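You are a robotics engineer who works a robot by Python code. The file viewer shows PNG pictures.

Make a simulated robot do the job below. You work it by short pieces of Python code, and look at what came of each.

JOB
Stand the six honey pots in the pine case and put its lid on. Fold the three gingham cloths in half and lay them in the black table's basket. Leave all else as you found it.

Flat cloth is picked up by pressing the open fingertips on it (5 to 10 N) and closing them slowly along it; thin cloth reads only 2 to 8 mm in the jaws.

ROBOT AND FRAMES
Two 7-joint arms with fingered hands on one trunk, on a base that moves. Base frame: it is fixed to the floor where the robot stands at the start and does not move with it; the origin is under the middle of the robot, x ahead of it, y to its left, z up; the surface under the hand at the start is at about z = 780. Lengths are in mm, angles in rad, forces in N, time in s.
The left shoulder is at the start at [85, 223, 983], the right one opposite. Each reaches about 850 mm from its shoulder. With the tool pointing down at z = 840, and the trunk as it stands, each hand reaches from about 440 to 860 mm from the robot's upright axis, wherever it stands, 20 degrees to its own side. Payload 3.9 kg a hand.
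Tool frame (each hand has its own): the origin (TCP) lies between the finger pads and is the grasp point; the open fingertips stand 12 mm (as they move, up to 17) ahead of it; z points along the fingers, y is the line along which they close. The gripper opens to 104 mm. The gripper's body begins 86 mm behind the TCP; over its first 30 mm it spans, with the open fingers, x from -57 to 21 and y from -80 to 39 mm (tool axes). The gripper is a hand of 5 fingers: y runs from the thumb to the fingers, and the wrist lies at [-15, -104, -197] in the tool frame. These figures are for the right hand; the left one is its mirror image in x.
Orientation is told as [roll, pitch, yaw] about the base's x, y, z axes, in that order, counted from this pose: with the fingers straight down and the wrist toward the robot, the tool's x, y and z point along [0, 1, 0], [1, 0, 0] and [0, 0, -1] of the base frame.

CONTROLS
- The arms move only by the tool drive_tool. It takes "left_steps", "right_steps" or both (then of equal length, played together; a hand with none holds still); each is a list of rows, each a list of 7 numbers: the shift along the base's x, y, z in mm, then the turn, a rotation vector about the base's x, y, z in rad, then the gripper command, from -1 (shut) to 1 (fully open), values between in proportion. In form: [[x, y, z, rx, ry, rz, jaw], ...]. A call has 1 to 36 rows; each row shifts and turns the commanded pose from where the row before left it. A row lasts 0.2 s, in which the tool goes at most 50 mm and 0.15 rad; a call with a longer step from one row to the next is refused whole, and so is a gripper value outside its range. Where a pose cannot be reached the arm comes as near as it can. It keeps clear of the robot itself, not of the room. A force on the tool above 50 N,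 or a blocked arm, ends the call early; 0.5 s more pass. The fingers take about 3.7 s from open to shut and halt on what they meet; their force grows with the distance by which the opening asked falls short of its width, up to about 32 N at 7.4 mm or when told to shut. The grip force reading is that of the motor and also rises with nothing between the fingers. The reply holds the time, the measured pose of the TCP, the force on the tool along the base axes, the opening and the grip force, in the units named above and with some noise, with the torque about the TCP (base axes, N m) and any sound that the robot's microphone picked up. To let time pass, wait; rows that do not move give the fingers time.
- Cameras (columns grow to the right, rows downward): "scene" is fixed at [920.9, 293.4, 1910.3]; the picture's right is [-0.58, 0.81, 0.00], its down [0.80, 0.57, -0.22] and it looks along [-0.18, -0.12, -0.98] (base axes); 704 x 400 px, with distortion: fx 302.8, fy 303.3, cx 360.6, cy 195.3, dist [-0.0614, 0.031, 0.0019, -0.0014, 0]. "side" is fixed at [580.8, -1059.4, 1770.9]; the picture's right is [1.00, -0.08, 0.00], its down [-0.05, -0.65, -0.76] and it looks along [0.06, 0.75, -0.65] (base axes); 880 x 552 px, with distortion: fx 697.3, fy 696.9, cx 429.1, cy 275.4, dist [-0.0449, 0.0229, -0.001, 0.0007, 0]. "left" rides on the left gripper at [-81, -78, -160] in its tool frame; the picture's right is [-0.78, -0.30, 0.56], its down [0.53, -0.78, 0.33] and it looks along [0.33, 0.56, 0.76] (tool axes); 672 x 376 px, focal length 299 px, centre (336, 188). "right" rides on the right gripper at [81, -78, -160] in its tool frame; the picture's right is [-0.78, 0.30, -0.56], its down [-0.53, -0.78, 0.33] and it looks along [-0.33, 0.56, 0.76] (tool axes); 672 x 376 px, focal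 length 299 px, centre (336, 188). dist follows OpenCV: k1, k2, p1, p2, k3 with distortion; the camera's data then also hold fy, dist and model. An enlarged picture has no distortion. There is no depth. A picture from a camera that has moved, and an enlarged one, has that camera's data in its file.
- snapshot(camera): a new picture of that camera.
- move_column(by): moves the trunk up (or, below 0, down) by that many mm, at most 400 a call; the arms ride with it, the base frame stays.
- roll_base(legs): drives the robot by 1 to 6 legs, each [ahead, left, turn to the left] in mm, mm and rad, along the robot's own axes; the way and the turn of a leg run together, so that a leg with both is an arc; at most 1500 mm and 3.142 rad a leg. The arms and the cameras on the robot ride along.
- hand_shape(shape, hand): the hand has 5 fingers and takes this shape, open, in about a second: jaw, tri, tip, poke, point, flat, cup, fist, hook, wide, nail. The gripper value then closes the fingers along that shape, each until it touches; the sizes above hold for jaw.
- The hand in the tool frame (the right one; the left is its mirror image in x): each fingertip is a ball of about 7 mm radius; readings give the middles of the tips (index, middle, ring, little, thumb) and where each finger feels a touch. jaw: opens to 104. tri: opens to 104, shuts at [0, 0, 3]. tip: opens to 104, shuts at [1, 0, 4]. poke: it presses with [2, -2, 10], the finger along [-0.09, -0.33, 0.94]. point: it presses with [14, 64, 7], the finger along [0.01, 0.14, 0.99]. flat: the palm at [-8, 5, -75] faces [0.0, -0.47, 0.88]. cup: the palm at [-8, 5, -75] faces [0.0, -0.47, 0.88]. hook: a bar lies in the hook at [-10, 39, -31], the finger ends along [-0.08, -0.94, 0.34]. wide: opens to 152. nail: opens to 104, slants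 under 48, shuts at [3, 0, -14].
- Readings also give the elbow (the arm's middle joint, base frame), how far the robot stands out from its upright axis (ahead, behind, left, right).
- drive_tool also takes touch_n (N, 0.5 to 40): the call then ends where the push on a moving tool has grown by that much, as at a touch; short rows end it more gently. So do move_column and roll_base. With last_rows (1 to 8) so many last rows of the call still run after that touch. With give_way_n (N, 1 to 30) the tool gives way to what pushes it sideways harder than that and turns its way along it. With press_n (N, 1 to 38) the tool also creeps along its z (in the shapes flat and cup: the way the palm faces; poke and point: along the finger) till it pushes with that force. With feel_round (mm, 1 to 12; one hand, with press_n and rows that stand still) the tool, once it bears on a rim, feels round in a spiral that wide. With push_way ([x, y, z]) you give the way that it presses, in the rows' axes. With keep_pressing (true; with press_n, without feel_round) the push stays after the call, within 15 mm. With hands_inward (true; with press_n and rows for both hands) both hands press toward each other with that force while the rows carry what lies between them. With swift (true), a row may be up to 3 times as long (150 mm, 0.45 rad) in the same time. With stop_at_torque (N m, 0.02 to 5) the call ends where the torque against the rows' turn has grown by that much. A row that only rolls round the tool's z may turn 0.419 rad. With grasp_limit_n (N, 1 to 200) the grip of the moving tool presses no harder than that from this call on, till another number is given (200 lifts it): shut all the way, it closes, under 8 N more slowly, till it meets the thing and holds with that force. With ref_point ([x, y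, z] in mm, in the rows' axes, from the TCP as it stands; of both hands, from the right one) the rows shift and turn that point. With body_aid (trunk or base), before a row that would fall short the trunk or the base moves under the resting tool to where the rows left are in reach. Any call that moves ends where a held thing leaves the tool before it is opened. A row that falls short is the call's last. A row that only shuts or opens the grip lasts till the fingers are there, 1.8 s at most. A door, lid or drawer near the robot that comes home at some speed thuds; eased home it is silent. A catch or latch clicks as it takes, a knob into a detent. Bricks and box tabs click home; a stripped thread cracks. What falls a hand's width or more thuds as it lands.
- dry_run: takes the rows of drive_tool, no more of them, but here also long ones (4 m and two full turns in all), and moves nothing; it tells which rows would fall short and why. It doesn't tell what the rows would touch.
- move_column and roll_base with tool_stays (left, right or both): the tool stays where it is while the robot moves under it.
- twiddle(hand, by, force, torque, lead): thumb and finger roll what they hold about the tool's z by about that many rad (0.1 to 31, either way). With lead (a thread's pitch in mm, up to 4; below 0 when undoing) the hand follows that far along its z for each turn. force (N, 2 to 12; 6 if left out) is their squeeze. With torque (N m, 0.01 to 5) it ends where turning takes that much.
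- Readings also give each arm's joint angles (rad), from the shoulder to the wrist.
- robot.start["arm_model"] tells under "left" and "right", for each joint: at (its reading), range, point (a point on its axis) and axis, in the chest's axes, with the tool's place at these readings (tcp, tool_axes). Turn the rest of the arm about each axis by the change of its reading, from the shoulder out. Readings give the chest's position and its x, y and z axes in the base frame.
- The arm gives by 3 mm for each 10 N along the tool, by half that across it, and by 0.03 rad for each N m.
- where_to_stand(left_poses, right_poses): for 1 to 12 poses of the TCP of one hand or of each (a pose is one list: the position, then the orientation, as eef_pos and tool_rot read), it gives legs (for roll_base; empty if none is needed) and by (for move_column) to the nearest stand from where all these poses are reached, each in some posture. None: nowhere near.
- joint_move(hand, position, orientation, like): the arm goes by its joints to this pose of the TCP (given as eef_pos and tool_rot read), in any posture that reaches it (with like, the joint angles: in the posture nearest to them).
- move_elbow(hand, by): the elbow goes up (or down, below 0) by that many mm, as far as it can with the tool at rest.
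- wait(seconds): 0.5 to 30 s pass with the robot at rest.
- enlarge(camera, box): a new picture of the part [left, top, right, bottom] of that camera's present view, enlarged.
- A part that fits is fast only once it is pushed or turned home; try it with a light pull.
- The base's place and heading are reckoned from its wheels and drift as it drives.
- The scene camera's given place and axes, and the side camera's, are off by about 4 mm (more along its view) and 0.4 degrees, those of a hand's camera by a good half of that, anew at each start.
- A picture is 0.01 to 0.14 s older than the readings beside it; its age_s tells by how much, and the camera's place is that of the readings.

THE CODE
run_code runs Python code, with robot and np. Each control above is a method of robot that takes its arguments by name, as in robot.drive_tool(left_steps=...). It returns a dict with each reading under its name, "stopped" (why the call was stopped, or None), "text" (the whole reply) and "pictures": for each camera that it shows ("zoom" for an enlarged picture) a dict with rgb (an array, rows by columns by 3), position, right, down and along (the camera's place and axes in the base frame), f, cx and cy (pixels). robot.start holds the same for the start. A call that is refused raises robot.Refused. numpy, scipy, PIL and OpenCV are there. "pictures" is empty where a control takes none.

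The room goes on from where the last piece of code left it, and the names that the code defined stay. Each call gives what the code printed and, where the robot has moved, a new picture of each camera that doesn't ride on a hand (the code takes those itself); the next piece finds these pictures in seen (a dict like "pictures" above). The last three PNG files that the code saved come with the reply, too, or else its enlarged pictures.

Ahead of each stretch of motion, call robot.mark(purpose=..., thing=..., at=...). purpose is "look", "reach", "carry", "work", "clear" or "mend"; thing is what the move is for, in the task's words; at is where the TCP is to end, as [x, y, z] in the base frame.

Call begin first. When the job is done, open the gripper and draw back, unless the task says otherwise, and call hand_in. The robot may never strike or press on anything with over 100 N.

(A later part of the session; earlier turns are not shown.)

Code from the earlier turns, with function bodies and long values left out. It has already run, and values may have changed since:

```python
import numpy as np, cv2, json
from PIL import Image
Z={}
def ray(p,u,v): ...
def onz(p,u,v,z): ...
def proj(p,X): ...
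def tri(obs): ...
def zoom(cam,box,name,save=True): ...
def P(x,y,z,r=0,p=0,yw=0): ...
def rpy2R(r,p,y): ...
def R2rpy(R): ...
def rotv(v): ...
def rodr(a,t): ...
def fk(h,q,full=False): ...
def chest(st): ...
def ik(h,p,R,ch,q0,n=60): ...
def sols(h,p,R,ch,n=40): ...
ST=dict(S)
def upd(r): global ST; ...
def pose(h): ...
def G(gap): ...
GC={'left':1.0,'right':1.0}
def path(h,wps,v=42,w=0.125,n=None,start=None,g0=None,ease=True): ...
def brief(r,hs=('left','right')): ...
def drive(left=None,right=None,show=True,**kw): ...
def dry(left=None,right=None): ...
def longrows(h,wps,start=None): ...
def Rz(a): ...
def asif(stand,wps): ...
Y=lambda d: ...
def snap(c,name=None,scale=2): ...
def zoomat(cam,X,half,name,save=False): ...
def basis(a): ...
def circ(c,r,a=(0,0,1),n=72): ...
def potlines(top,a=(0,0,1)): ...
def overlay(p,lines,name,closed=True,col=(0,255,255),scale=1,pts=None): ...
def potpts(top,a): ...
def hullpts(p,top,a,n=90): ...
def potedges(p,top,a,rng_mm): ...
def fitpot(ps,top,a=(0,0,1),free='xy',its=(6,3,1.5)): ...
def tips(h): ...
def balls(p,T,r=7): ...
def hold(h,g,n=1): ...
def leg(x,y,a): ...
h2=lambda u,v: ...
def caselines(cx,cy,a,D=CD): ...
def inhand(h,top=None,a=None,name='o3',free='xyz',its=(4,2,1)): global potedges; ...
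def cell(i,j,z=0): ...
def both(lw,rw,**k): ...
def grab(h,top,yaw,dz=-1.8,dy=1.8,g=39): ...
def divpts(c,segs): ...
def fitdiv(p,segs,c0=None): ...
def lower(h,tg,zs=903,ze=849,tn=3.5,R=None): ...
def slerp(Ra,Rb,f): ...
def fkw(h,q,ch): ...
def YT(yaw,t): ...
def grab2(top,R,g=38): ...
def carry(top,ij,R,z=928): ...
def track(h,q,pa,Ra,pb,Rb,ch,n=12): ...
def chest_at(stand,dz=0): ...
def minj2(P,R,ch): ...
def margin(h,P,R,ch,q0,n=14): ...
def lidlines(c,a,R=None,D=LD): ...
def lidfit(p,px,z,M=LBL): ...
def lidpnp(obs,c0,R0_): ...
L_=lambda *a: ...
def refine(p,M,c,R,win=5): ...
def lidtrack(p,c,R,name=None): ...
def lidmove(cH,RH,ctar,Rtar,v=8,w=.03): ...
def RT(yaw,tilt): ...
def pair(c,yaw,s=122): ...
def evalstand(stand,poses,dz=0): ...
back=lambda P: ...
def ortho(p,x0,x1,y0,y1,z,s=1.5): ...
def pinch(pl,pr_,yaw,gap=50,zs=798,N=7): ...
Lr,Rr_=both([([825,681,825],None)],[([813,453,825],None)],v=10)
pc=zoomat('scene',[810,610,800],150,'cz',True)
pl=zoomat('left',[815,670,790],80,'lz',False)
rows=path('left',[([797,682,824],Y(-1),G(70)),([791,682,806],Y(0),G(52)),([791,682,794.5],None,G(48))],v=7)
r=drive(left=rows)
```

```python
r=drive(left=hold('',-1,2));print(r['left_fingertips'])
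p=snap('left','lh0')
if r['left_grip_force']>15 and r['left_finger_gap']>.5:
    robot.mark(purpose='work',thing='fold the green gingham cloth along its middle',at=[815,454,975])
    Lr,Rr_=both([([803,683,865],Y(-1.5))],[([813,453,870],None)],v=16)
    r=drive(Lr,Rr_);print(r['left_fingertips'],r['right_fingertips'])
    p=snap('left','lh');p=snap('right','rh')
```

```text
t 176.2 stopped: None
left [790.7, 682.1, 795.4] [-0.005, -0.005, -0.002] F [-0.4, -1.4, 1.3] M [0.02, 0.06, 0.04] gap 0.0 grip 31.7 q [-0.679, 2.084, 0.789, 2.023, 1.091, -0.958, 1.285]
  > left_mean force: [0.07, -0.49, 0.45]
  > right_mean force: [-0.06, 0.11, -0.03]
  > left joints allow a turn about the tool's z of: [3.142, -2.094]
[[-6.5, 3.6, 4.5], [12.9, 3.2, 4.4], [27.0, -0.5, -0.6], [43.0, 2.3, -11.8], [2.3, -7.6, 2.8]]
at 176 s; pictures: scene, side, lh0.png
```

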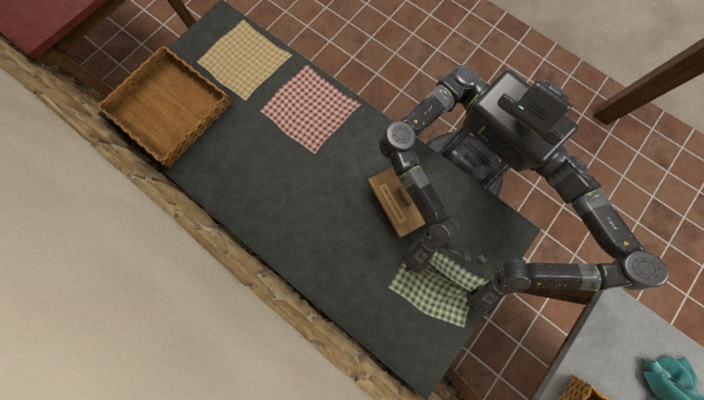

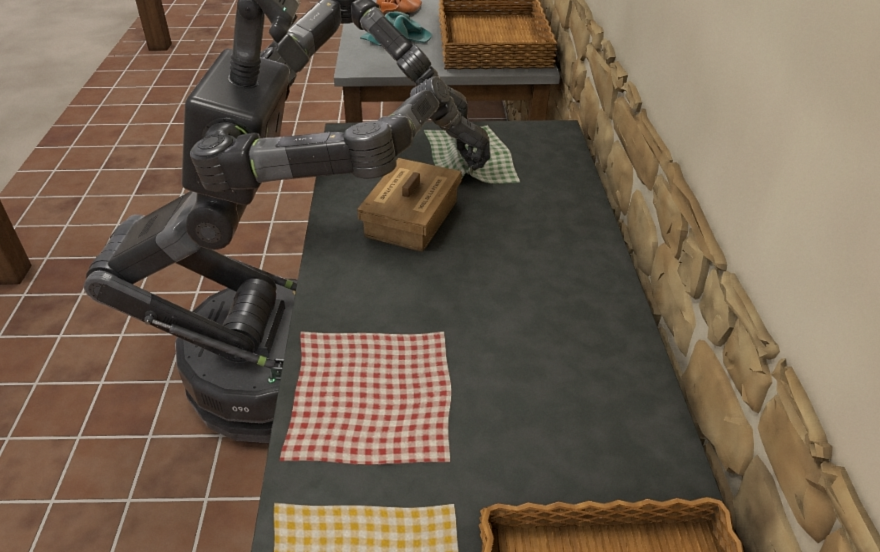

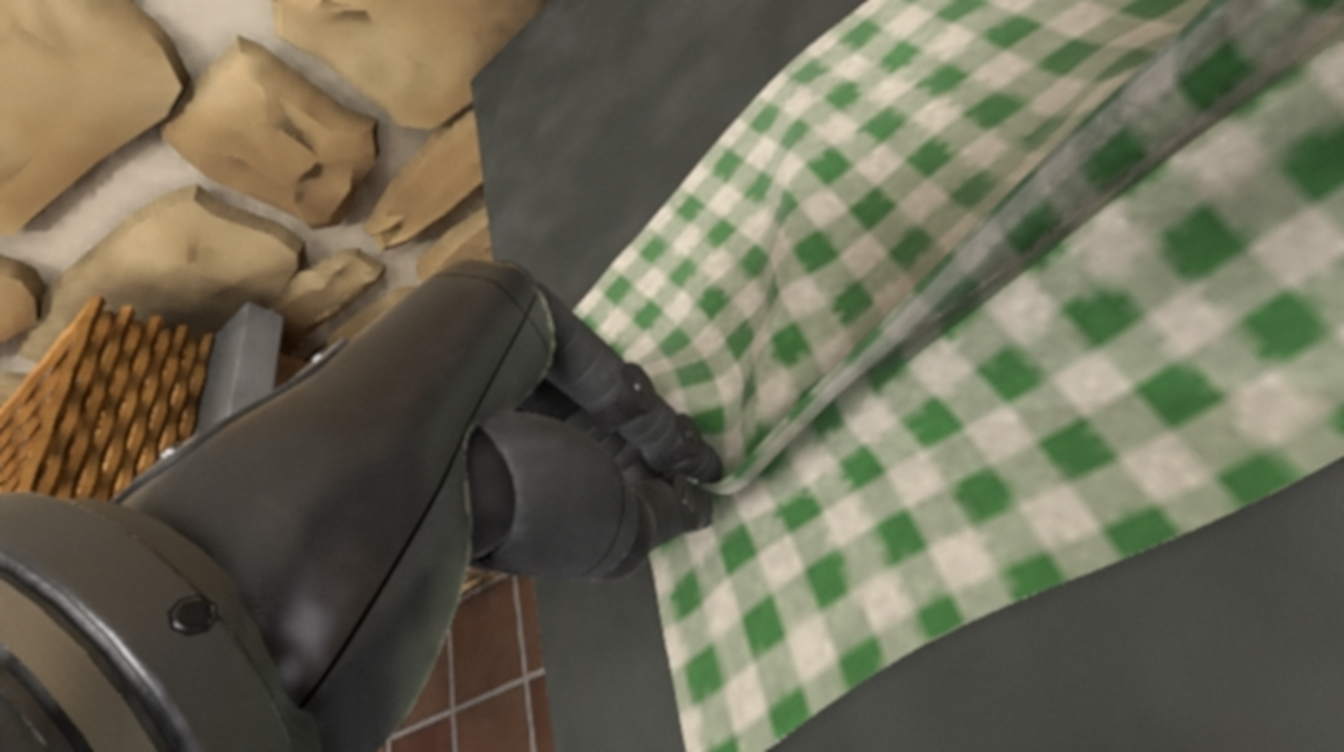

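```python
robot.mark(purpose='work',thing='fold the green gingham cloth along its middle',at=[815,454,975])
Lr,Rr_=both([([803,683,865],Y(-1.5))],[([813,453,870],None)],v=16)
r=drive(Lr,Rr_);print(r['left_fingertips'],r['right_fingertips'])
p=snap('left','lh');p=snap('right','rh');pc=zoomat('scene',[810,590,830],170,'cz',True)
```

```text
t 178.0 stopped: None
left [803.2, 683.0, 864.1] [-0.002, 0.003, -0.019] F [0.1, -0.3, -0.4] M [0.0, 0.02, 0.0] gap 0.0 grip 31.6 q [-0.574, 2.098, 0.874, 1.941, 1.312, -1.051, 1.084]
right [812.9, 453.0, 870.1] [0.005, 0.0, -0.08] F [0.0, 0.1, 0.7] M [0.01, 0.05, 0.01] gap 1.8 grip 32.2 q [2.059, 0.075, -1.639, 1.377, -1.958, 1.349, -1.854]
  > left joints allow a turn about the tool's z of: [2.618, -1.745]
  > right joints allow a turn about the tool's z of: [1.047, -0.873]
[[-6.5, 3.6, 4.5], [12.9, 3.2, 4.4], [27.0, -0.5, -0.6], [43.0, 2.3, -11.8], [1.9, -5.8, 2.6]] [[11.0, 6.1, 2.5], [-9.1, 7.7, 2.4], [-24.9, -4.5, -64.6], [-37.3, -5.5, -70.4], [-0.2, -0.6, -0.4]]
at 179 s; pictures: scene, side, lh.png, rh.png, cz.png
```

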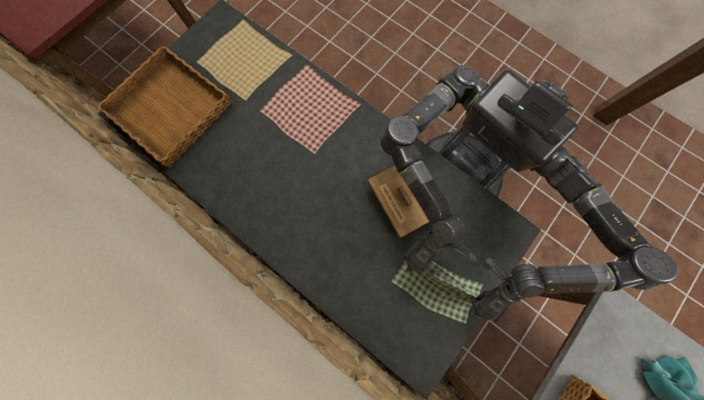

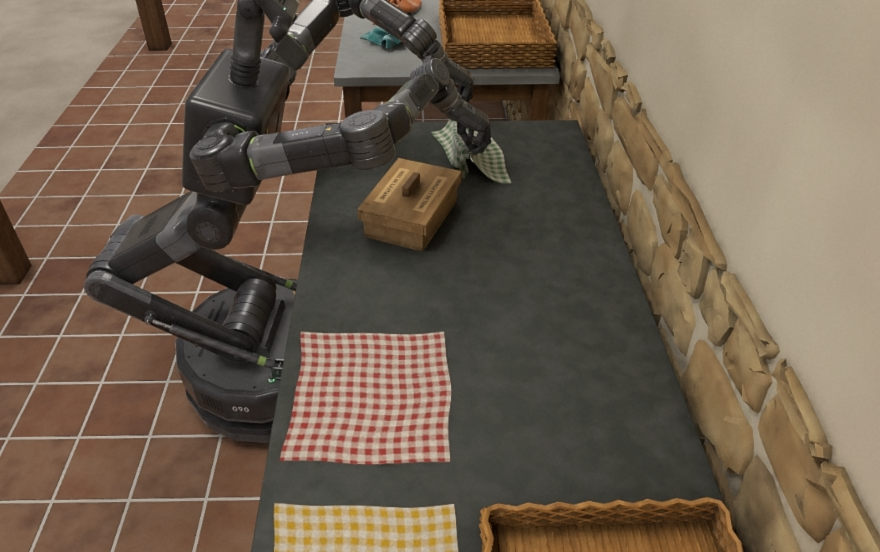

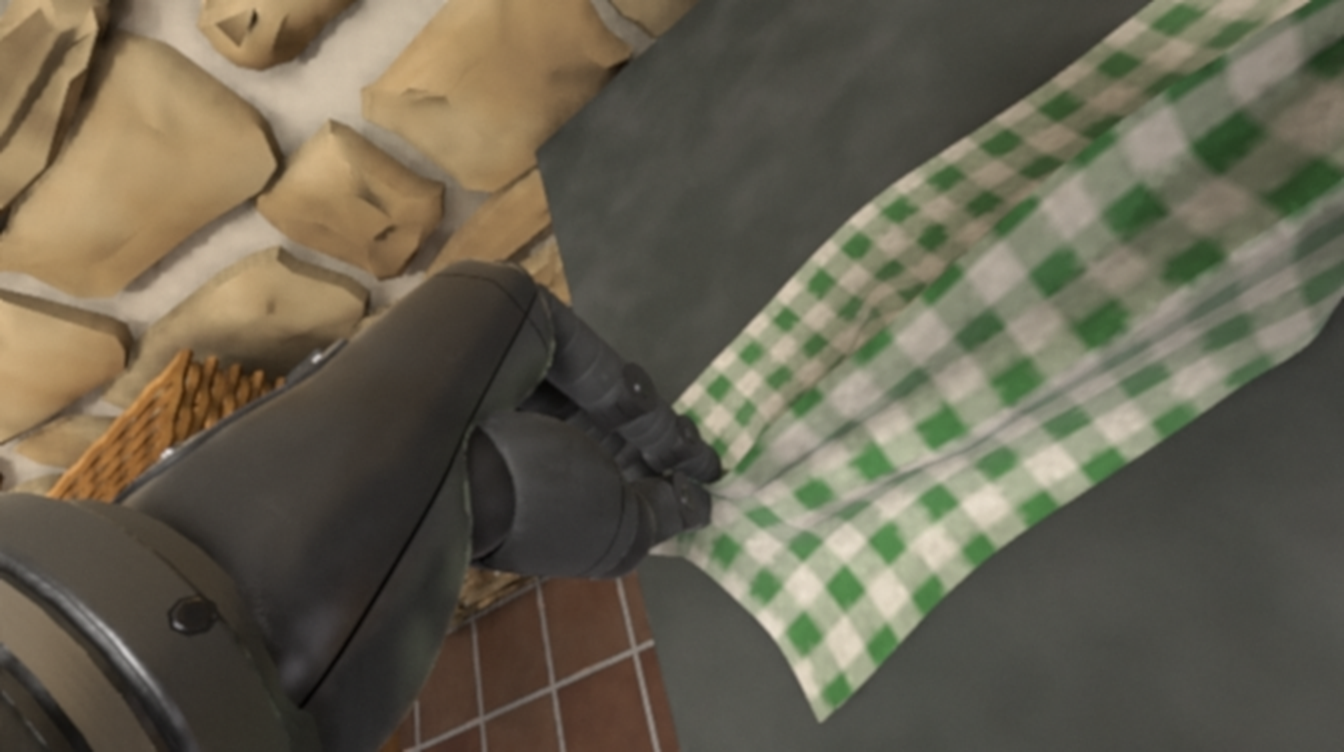

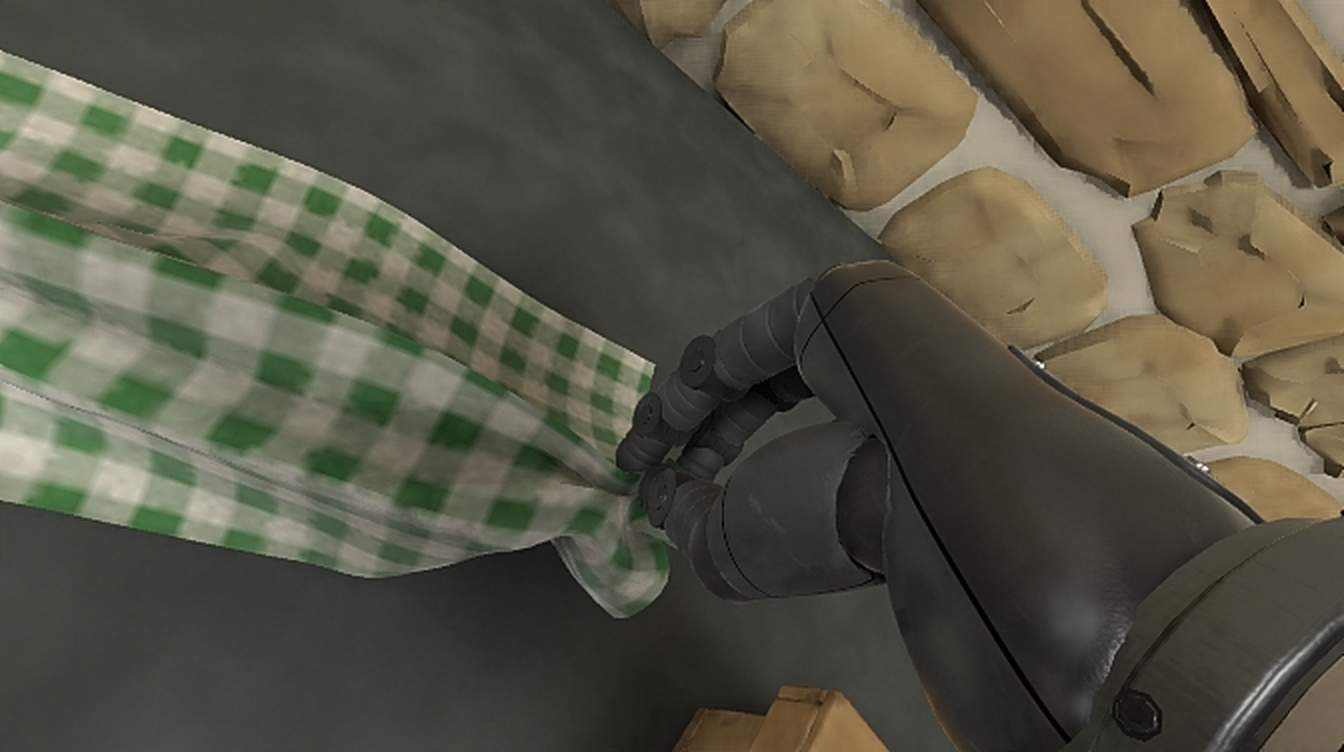

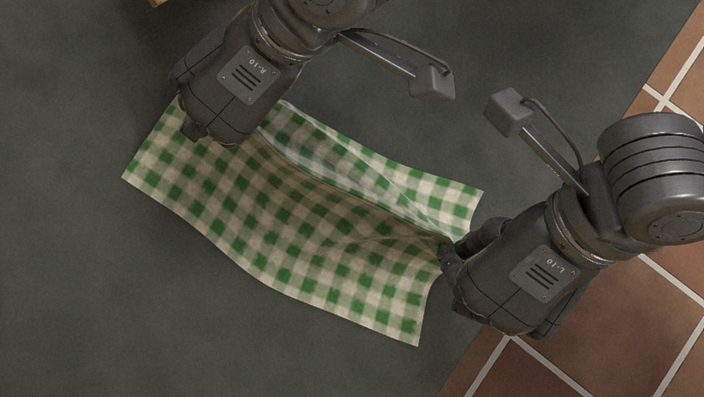

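```python
def torobot(stand,P,R): x,y,a=stand;return Rz(-a)@(np.array(P,float)-[x,y,0]),Rz(-a)@R
def fromrobot(P,R): x,y,a=ST['robot x, y, heading'];return Rz(a)@P+[x,y,0],Rz(a)@R
BST=(205,-570,-0.48)
def duo(cen,yaw,tilt,s,dzl=0,stand=None):
    pl,pr_=pair(cen,yaw,s);pl=pl+[0,0,dzl];R=RT(yaw,tilt)
    if stand: (pl,Rl_),(pr_,R)=fromrobot(*torobot(stand,pl,R)),fromrobot(*torobot(stand,pr_,R))
    return (pl,R),(pr_,R)
def duopath(seq,**k): return both([a for a,b in seq],[b for a,b in seq],**k)
seq=[duo([815,568,945],1,3,115.5,-5),duo([935,-712,985],-2.7,20,115.5,-5,BST)]
print(seq[1][0][0],seq[1][1][0])
Lr,Rr_=duopath(seq,v=22,w=.07);dry(Lr,Rr_)
r=drive(Lr,Rr_)
p=snap('left','lh');p=snap('right','rh');ps=zoomat('side',(pose('left')[0]+pose('right')[0])/2-[0,0,60],130,'sz',True)
```

```text
[903.38 676.08 980.  ] [965.85 453.68 985.  ]
every row is in reach
t 183.8 stopped: None
left [902.6, 676.3, 980.5] [0.01, -0.353, 0.264] F [0.0, -0.8, -0.2] M [0.0, 0.0, 0.01] gap 0.0 grip 32.0 q [-0.518, 2.356, 0.901, 1.712, 1.089, -1.148, 1.422]
right [965.6, 453.3, 984.8] [-0.002, -0.347, 0.272] F [-0.3, 0.2, 0.1] M [0.03, 0.03, 0.02] gap 1.8 grip 31.9 q [2.068, -0.073, -1.487, 0.733, -1.897, 0.876, -2.63]
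  > left joints allow a turn about the tool's z of: [2.094, -0.873]
  > right joints allow a turn about the tool's z of: [0.698, -0.175]
at 185 s; pictures: scene, side, lh.png, rh.png, sz.png
```

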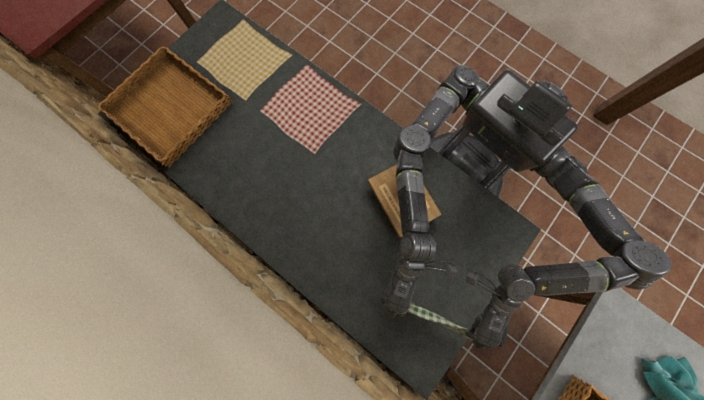

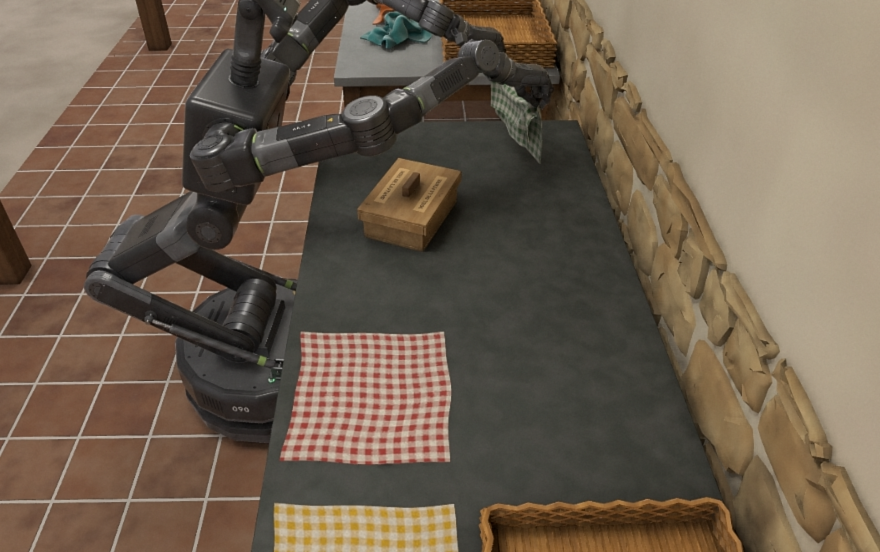

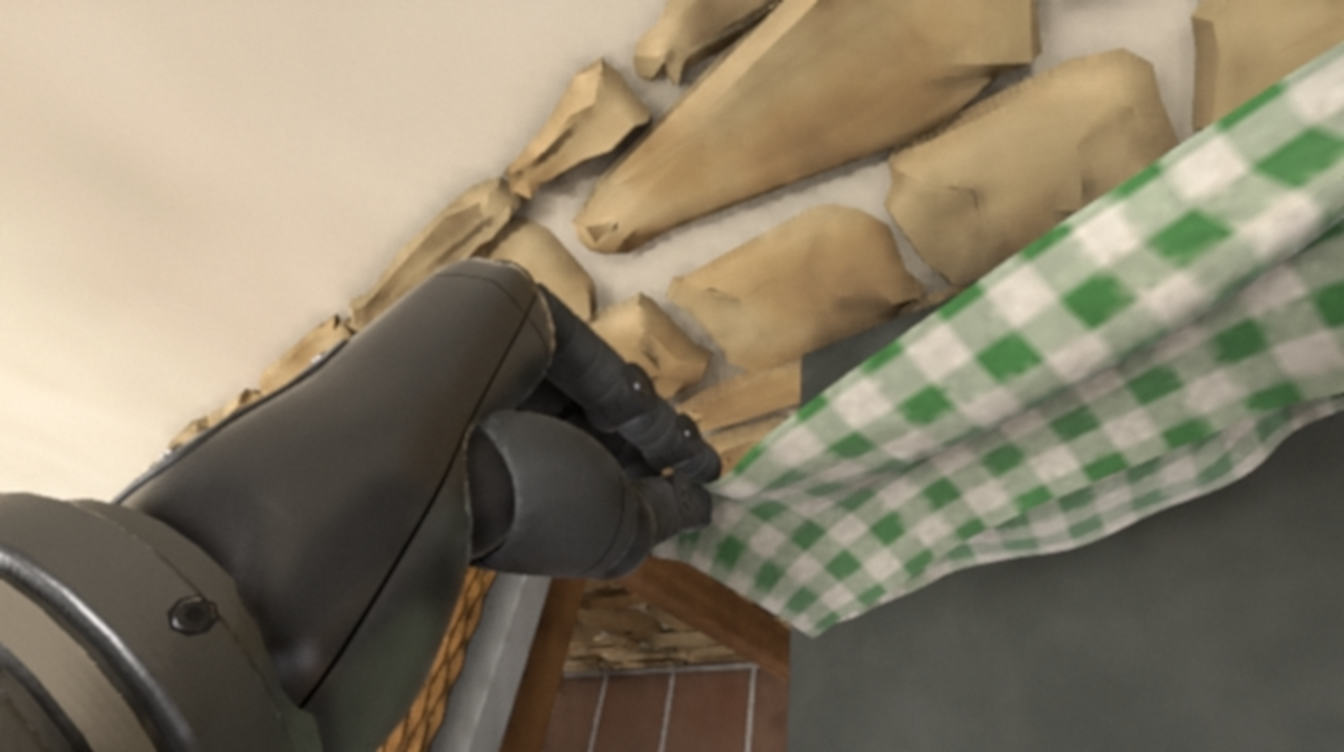

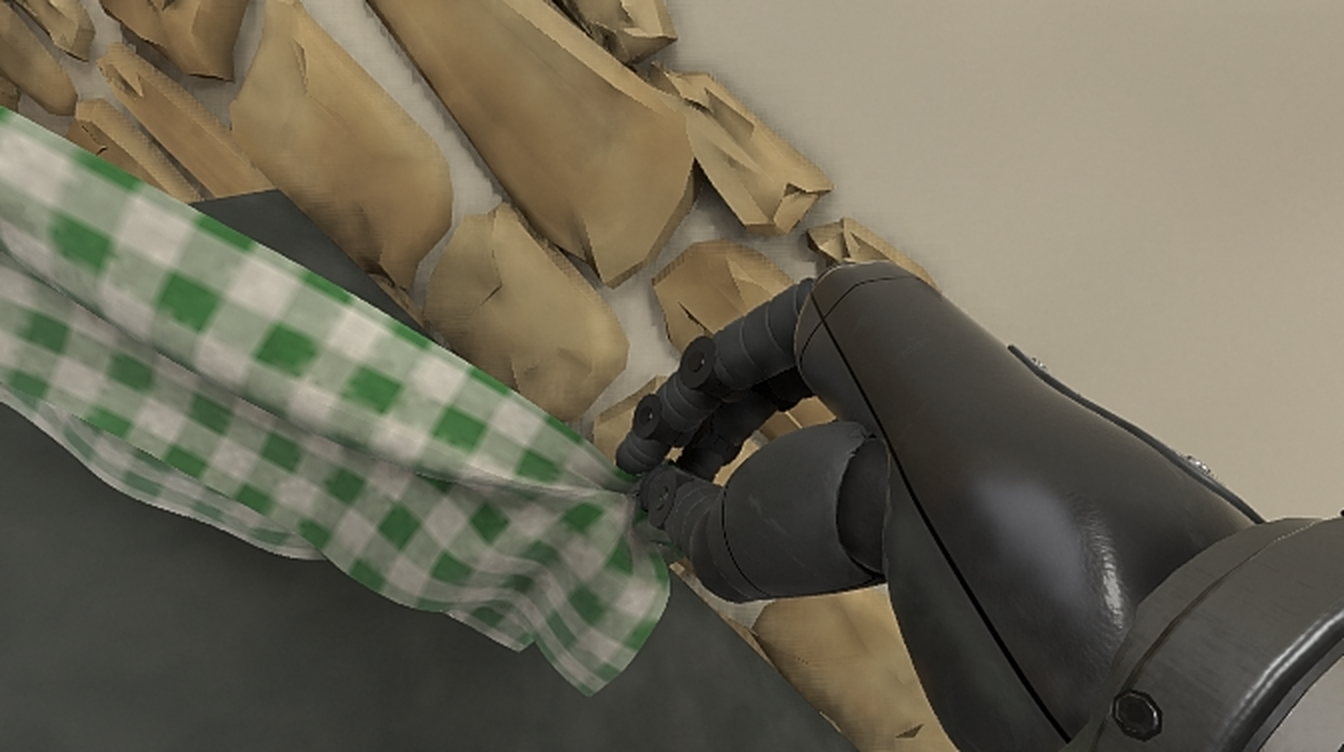

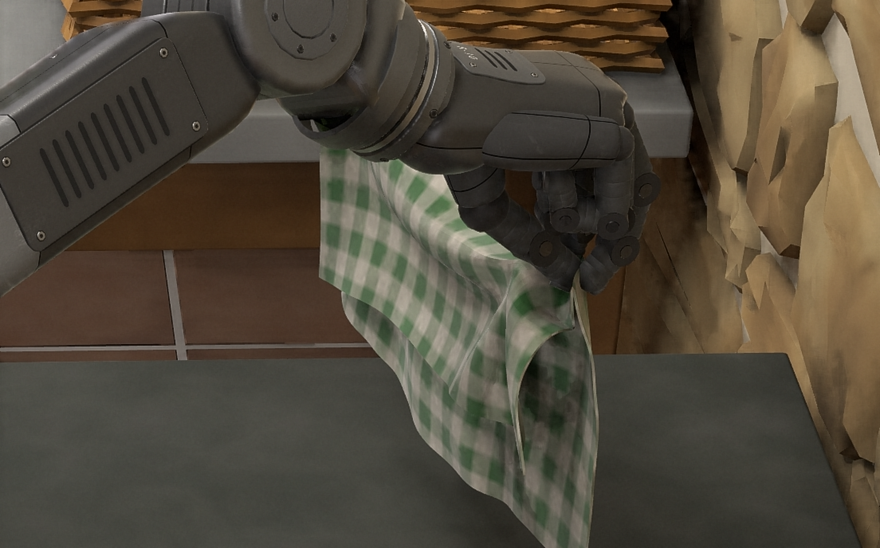

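```python
cen=(pose('left')[0]+pose('right')[0])/2
ps=zoom('side',[440,70,600,170],'sz')
pr2=zoom('right',[0,100,400,376],'rz',False);Image.fromarray(pr2['rgb']).resize((1344,752),Image.LANCZOS).save('rz.png')
pl2=zoom('left',[300,100,672,376],'lz',False);Image.fromarray(pl2['rgb']).resize((1344,752),Image.LANCZOS).save('lz.png')
```

```text
at 185 s; pictures: sz.png, rz.png, lz.png
```

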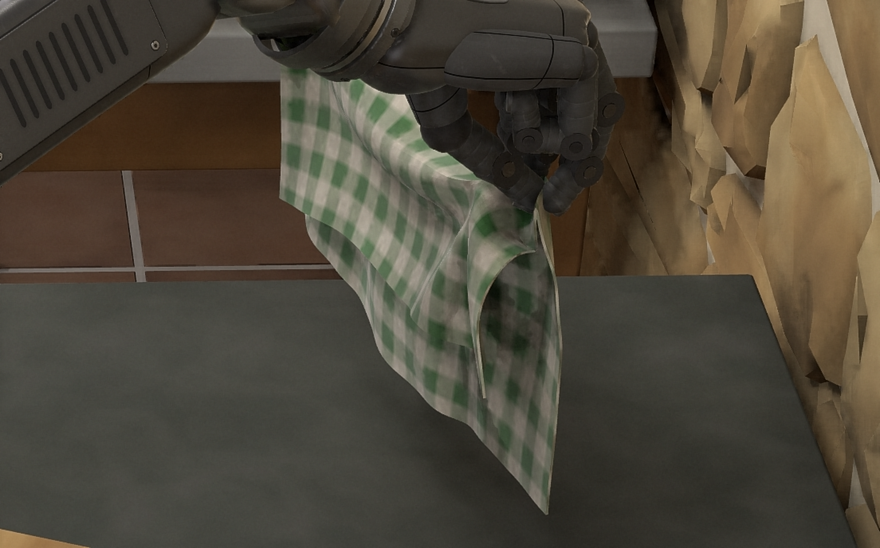

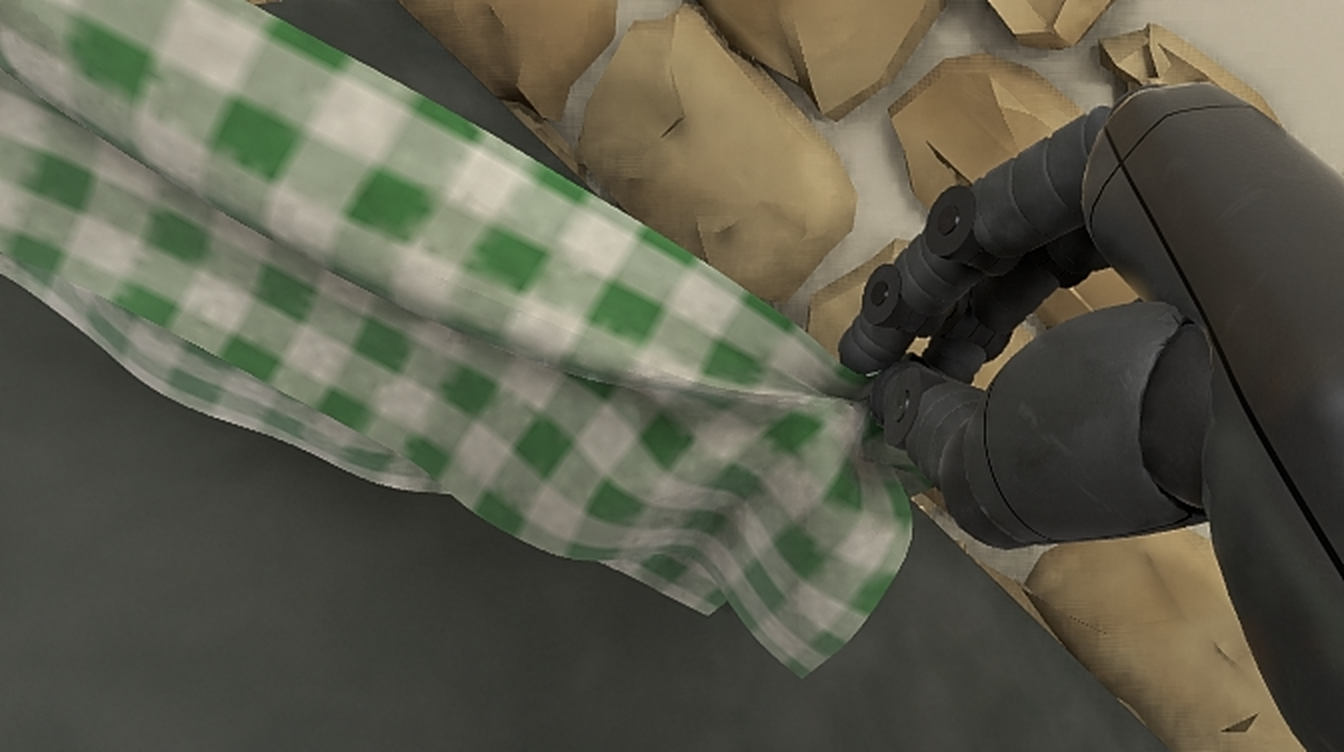

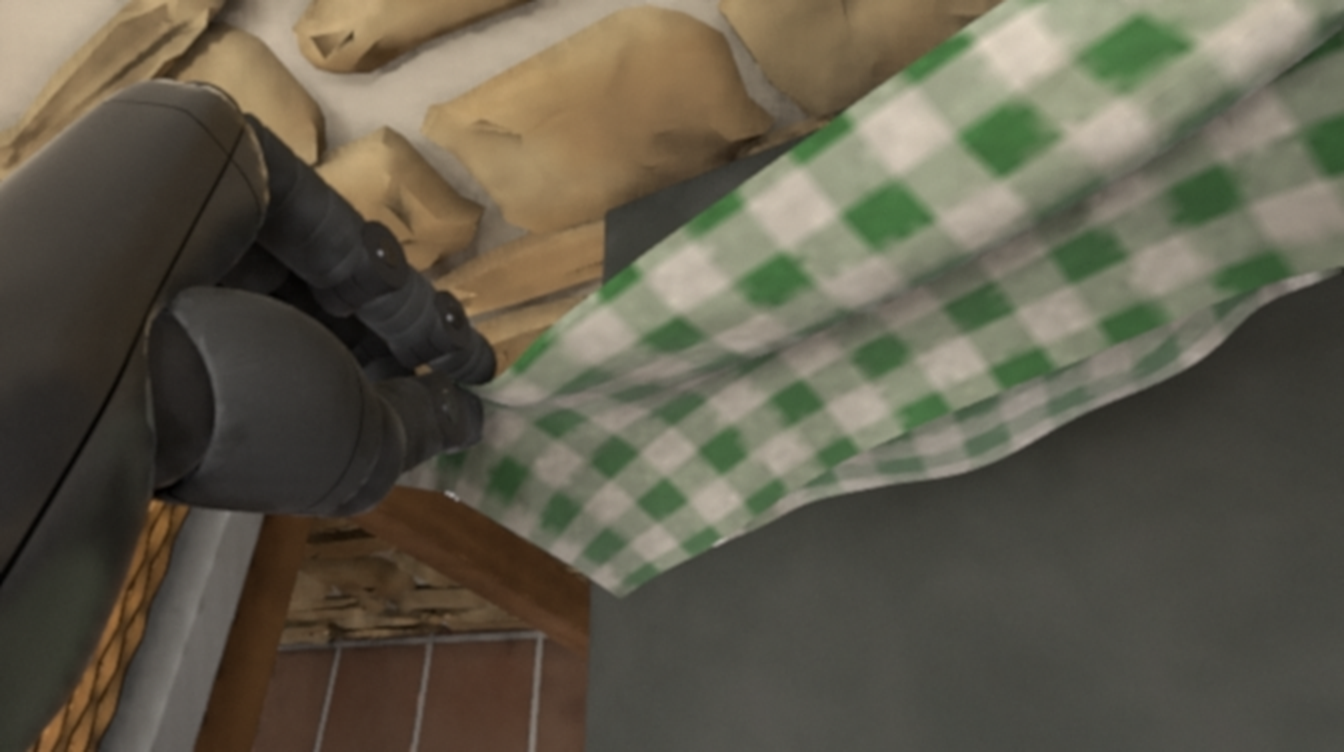

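```python
def shifted(p,o): q=dict(p);q['position']=np.array(p['position'])+o;return q
sS=shifted(Z['sz'],[2.5,9,0]);rz,lz=Z['rz'],Z['lz']
NR=tri([(rz,*h2(803,678)),(sS,484,397)]);FR=tri([(rz,*h2(710,614)),(sS,547,515)]);NL=tri([(lz,*h2(621,596)),(sS,280,199)])
print('near right',NR,'far right',FR,'near left',NL)
tl,tr=tips('left'),tips('right');PL=(tl[0]+tl[4])/2;PRr=(tr[0]+tr[1]+2*tr[4])/4;print('pinches',PL,PRr)
for nm,X,Pn in(('NR',NR[0],PRr),('FR',FR[0],PRr),('NL',NL[0],PL)): print(nm,X-Pn,np.linalg.norm(X-Pn).round(0))
Image.fromarray(ortho(Z['c_case'],650,1000,390,760,783,2.4)).save('o1.png')
```

```text
near right (array([945.6, 414.8, 907.3]), [1.3, 1.3]) far right (array([984.5, 427.8, 836.1]), [1.1, 1.1]) near left (array([899.7, 697.4, 861.5]), [0.6, 0.6])
pinches [903.39 674.17 976.77] [968.35 454.48 984.68]
NR [-22.75 -39.68 -77.38] 90.0
FR [  16.15  -26.68 -148.58] 152.0
NL [  -3.69   23.23 -115.27] 118.0
at 185 s; pictures: o1.png
```

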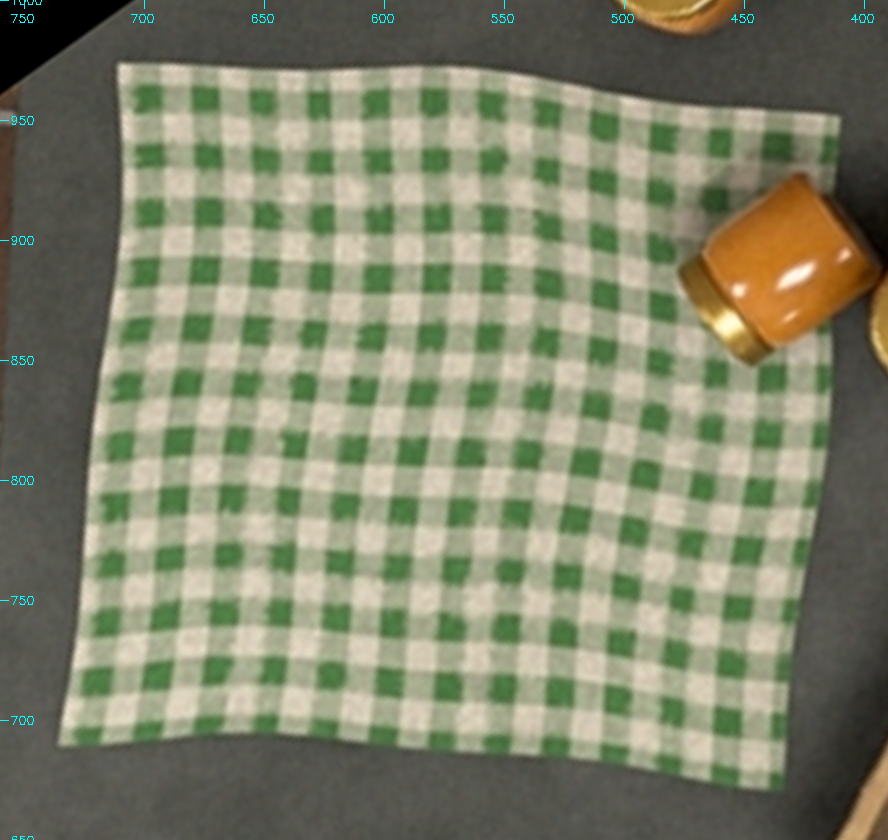

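```python
L=Z['start_left']
print('leg feet',[onz(L,*h2(*q),0).round(0) for q in[(634,690),(638,716),(806,618),(816,650)]])
print('now',ST['t'],ST['robot x, y, heading'],ST['left_grip_force'],ST['right_grip_force'])
QL=[-.5,2.3,.9,1.8,1.1,-1.1,1.3];QR=[2.05,0,-1.5,1.0,-1.9,1.0,-2.4]
bp=[([960,-712,1000],-2.7,26),([965,-712,926],-2.7,26),([822,-706,808],-2.7,20),([790,-706,797],-2.7,0),([880,-710,797],-2.7,0)]
for stand in[(205,-570,-.48),(225,-570,-.46),(235,-560,-.47),(240,-550,-.5)]:
    print(stand,round(np.hypot(stand[0]-395,stand[1]+855)),evalstand(stand,bp))
```

```text
leg feet [array([ 524., 1102.,    0.]), array([ 477., 1108.,    0.]), array([508., 697.,   0.]), array([455., 703.,   0.])]
now 183.8 [197.1, 469.3, -0.159] 32.0 31.9
(205, -570, -0.48) 343 [(0.31, 2.25, 1.65, 0.26, 0.57), (0.3, 2.26, 1.72, 0.3, 0.68), (0.3, 2.24, 2.21, 0.47, 1.56), (0.35, 2.22, 2.12, 0.66, 1.42), (0.29, 2.28, 1.78, 0.37, 0.82)]
(225, -570, -0.46) 332 [(0.3, 2.27, 1.72, 0.41, 0.84), (0.31, 2.26, 1.78, 0.44, 0.92), (0.25, 2.24, 2.26, 0.41, 1.68), (0.32, 2.25, 2.17, 0.74, 1.55), (0.27, 2.3, 1.84, 0.49, 1.02)]
(235, -560, -0.47) 336 [(0.29, 2.27, 1.75, 0.45, 0.9), (0.3, 2.26, 1.81, 0.47, 0.97), (0.23, 2.27, 2.28, 0.4, 1.71), (0.31, 2.24, 2.19, 0.76, 1.58), (0.26, 2.3, 1.87, 0.51, 1.07)]
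(240, -550, -0.5) 342 [(0.32, 2.25, 1.78, 0.42, 0.87), (0.33, 2.24, 1.84, 0.45, 0.95), (0.21, 2.26, 2.3, 0.41, 1.7), (0.3, 2.23, 2.21, 0.75, 1.56), (0.29, 2.28, 1.9, 0.48, 1.05)]
at 185 s; pictures: none, as the robot has not moved
```

```python
BST=(228,-558,-0.47)
robot.mark(purpose='carry',thing='folded green gingham cloth to the basket',at=[817,-821,808])
Lr,Rr_=duopath([duo([960,-712,1005],-2.7,26,115.5,-5,BST)],v=15,w=.05);dry(Lr,Rr_)
r=drive(Lr,Rr_,show=False)
def legs(tar,n=2):
    st0=list(ST['robot x, y, heading']);out=[];a=np.array(st0,float);b=np.array(tar,float)
    for i in range(n):
        ST['robot x, y, heading']=list(a+(b-a)*i/n);out.append(leg(*(a+(b-a)*(i+1)/n)))
    ST['robot x, y, heading']=st0;return out
lg=legs(BST);print(lg)
r=upd(robot.roll_base(legs=lg));brief(r);print(r['robot x, y, heading'])
p=snap('left','lh');p=snap('right','rh');pc=zoomat('scene',[870,-700,850],300,'cz',True)
```

```text
every row is in reach
[[135.6294317560708, -496.1979875735112, -0.1555], [210.8411661654903, -469.20548620029297, -0.15549999999999997]]
t 192.6 stopped: None
left [962.2, -617.0, 1000.0] [-0.002, -0.452, -0.054] F [-0.1, -0.2, -0.2] M [-0.03, 0.01, -0.01] gap 0.0 grip 31.9 q [-0.513, 2.405, 0.908, 1.723, 0.998, -1.162, 1.518]
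right [948.1, -847.4, 1004.8] [0.003, -0.456, -0.054] F [-0.2, 0.0, 0.4] M [0.01, 0.05, 0.04] gap 1.5 grip 31.9 q [2.075, 0.033, -1.503, 0.878, -1.988, 0.798, -2.522]
[220.8, -567.4, -0.48]
at 194 s; pictures: scene, side, lh.png, rh.png, cz.png
```

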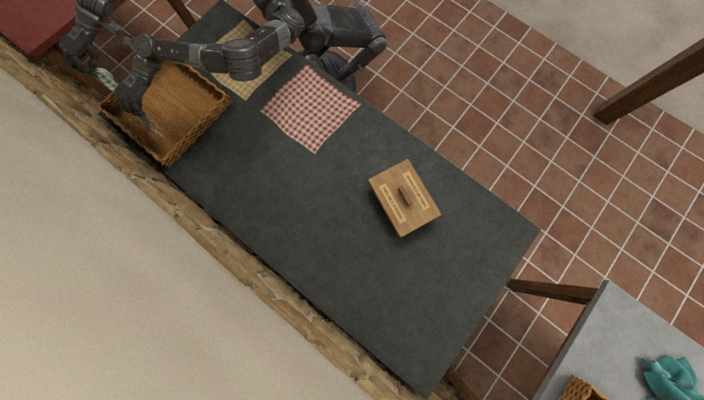

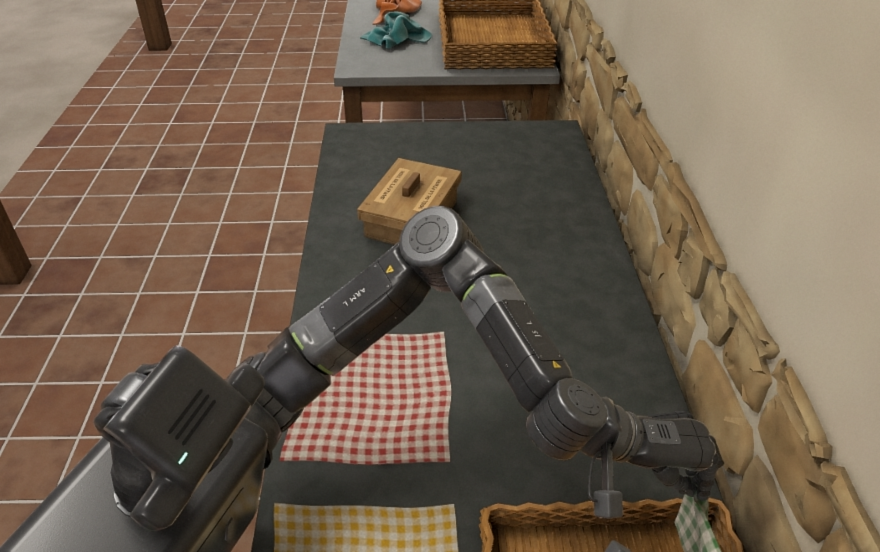

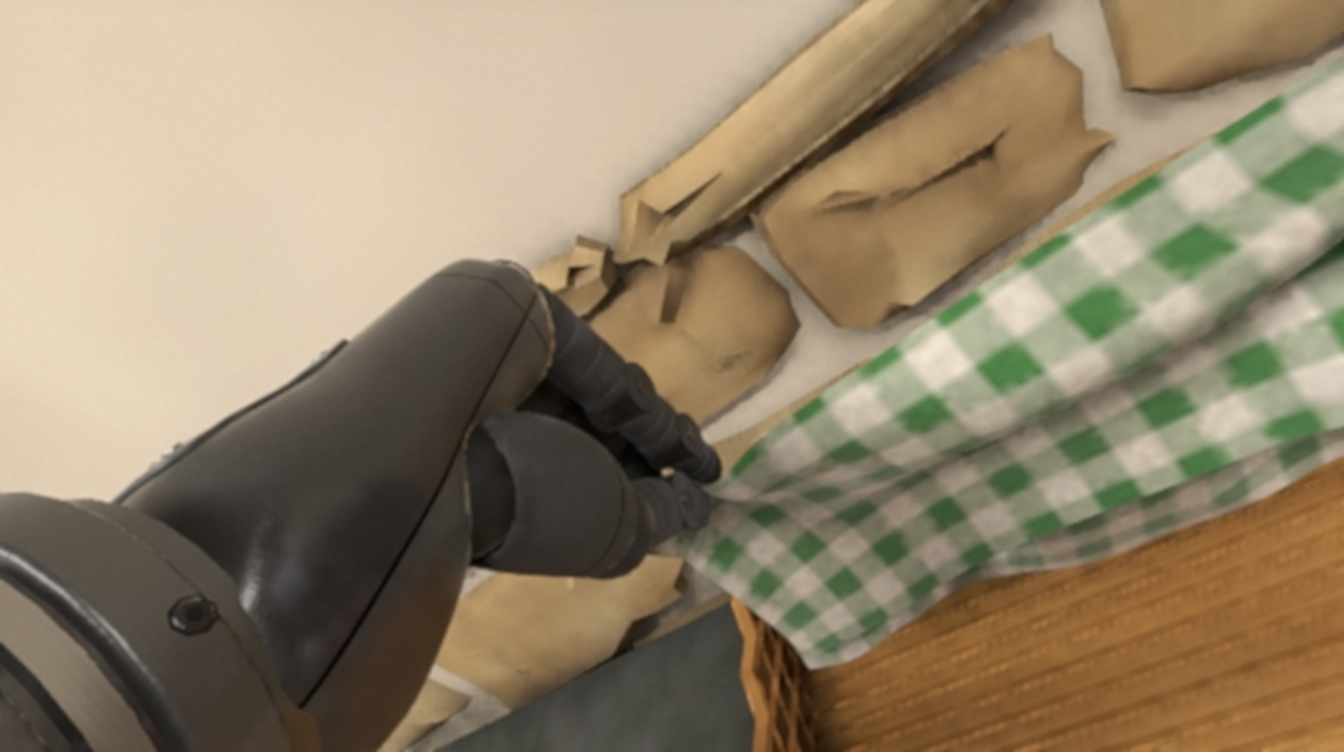

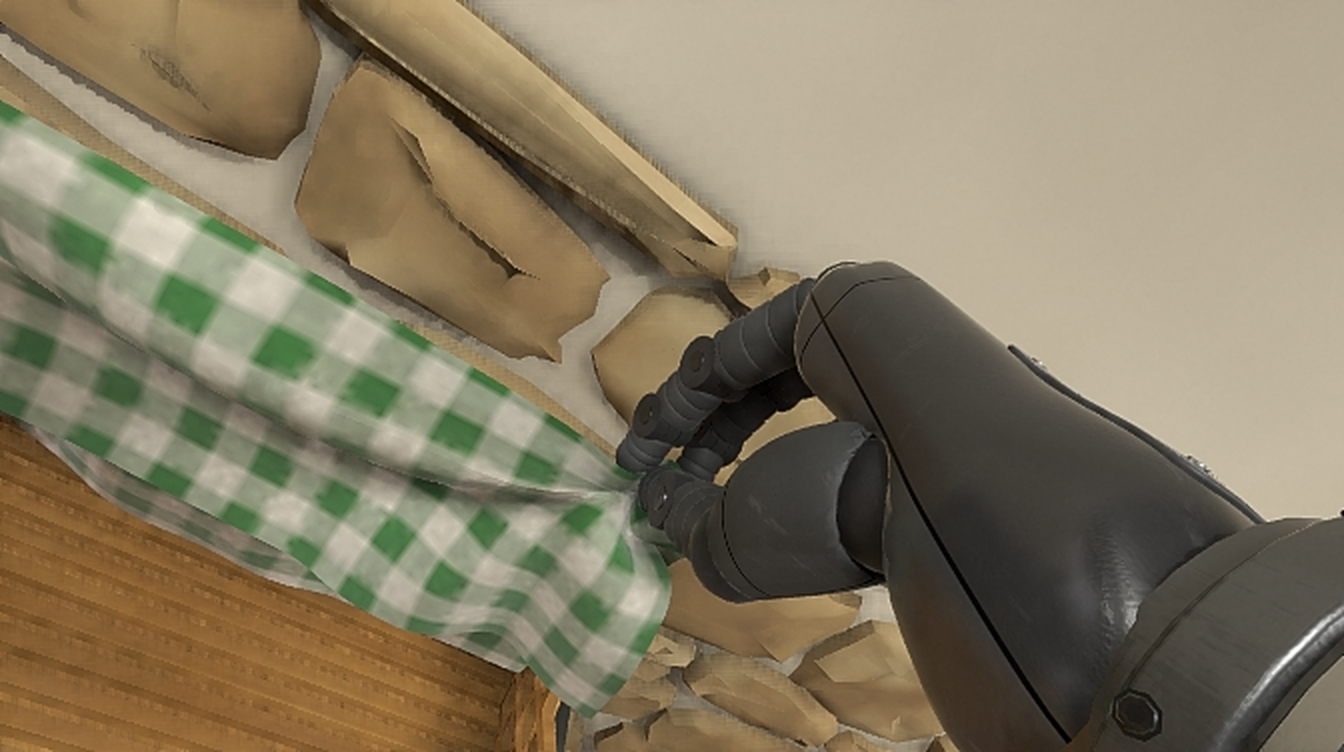

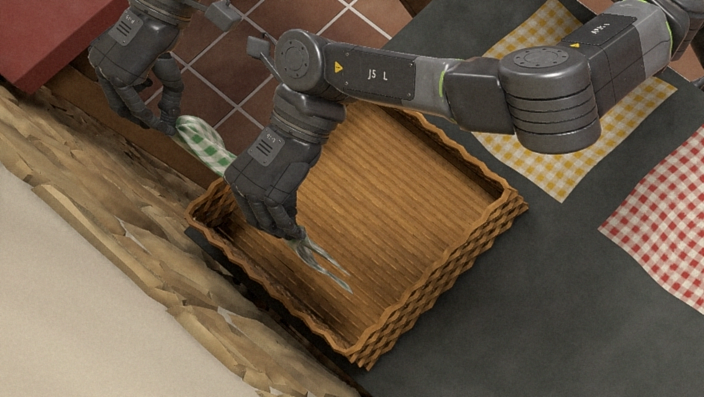

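```python
import inspect
print(ST.keys())
print(pose('left'),pose('right'))
zoomat('side',[900,-720,870],150,'a',True)
zoomat('scene',[900,-720,870],90,'b',True)
```

```text
dict_keys(['stopped', 'text', 't', 'left_eef_pos', 'left_tool_rot', 'left_contact_force', 'left_moment', 'left_finger_gap', 'left_grip_force', 'left_shape', 'left_fingertips', 'left_joint angles', 'left_elbow', 'right_eef_pos', 'right_tool_rot', 'right_contact_force', 'right_moment', 'right_finger_gap', 'right_grip_force', 'right_shape', 'right_fingertips', 'right_joint angles', 'right_elbow', 'trunk travel left (down, up)', 'robot x, y, heading', 'stands out', 'chest position', 'chest axes', 'pictures', 'arm_model', "right joints allow a turn about the tool's z of", 'left_mean force', 'right_mean force', 'right_touch', 'stopped in row 14 (right hand)', "left joints allow a turn about the tool's z of", 'left_touch', 'stopped in row 11 (left hand)', 'stopped in row 12 (left hand)', 'stopped in row 10 (right hand)', 'stopped in row 8 (left hand)', 'stopped in row 1 (left hand)', 'stopped in row 2 (left hand)'])
(array([ 962.2, -617. , 1000. ]), array([[ 0.05,  0.9 ,  0.44],
       [ 1.  , -0.05, -0.03],
       [-0.  ,  0.44, -0.9 ]])) (array([ 948.1, -847.4, 1004.8]), array([[ 0.05,  0.9 ,  0.44],
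       [ 1.  , -0.05, -0.02],
       [ 0.  ,  0.44, -0.9 ]]))
at 194 s; pictures: a.png, b.png
```

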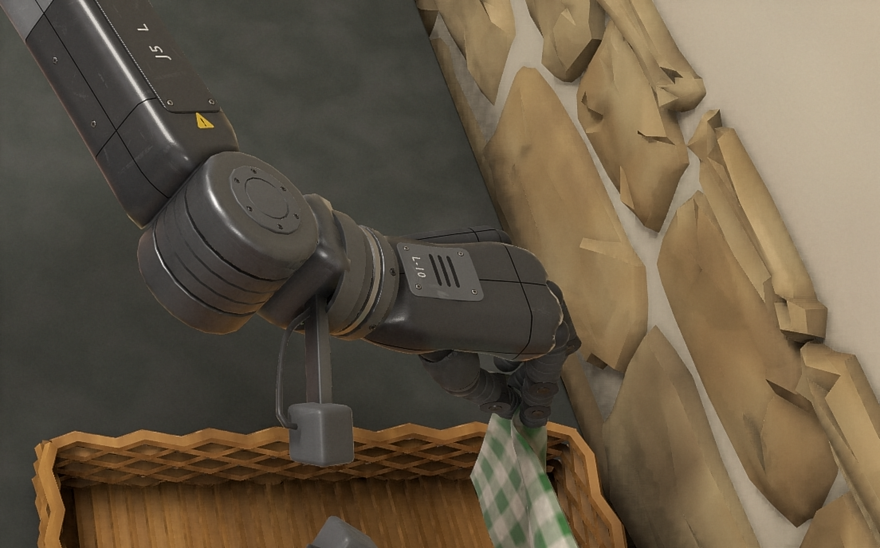

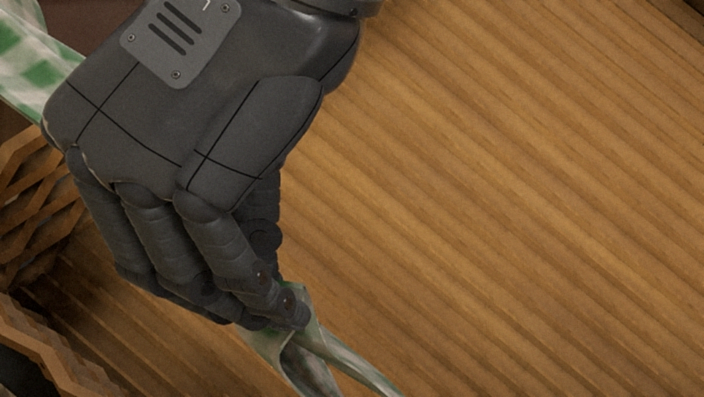

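```python
snap('left','lh');snap('right','rh');snap('side','sd',1)
```

```text
at 194 s; pictures: lh.png, rh.png, sd.png
```

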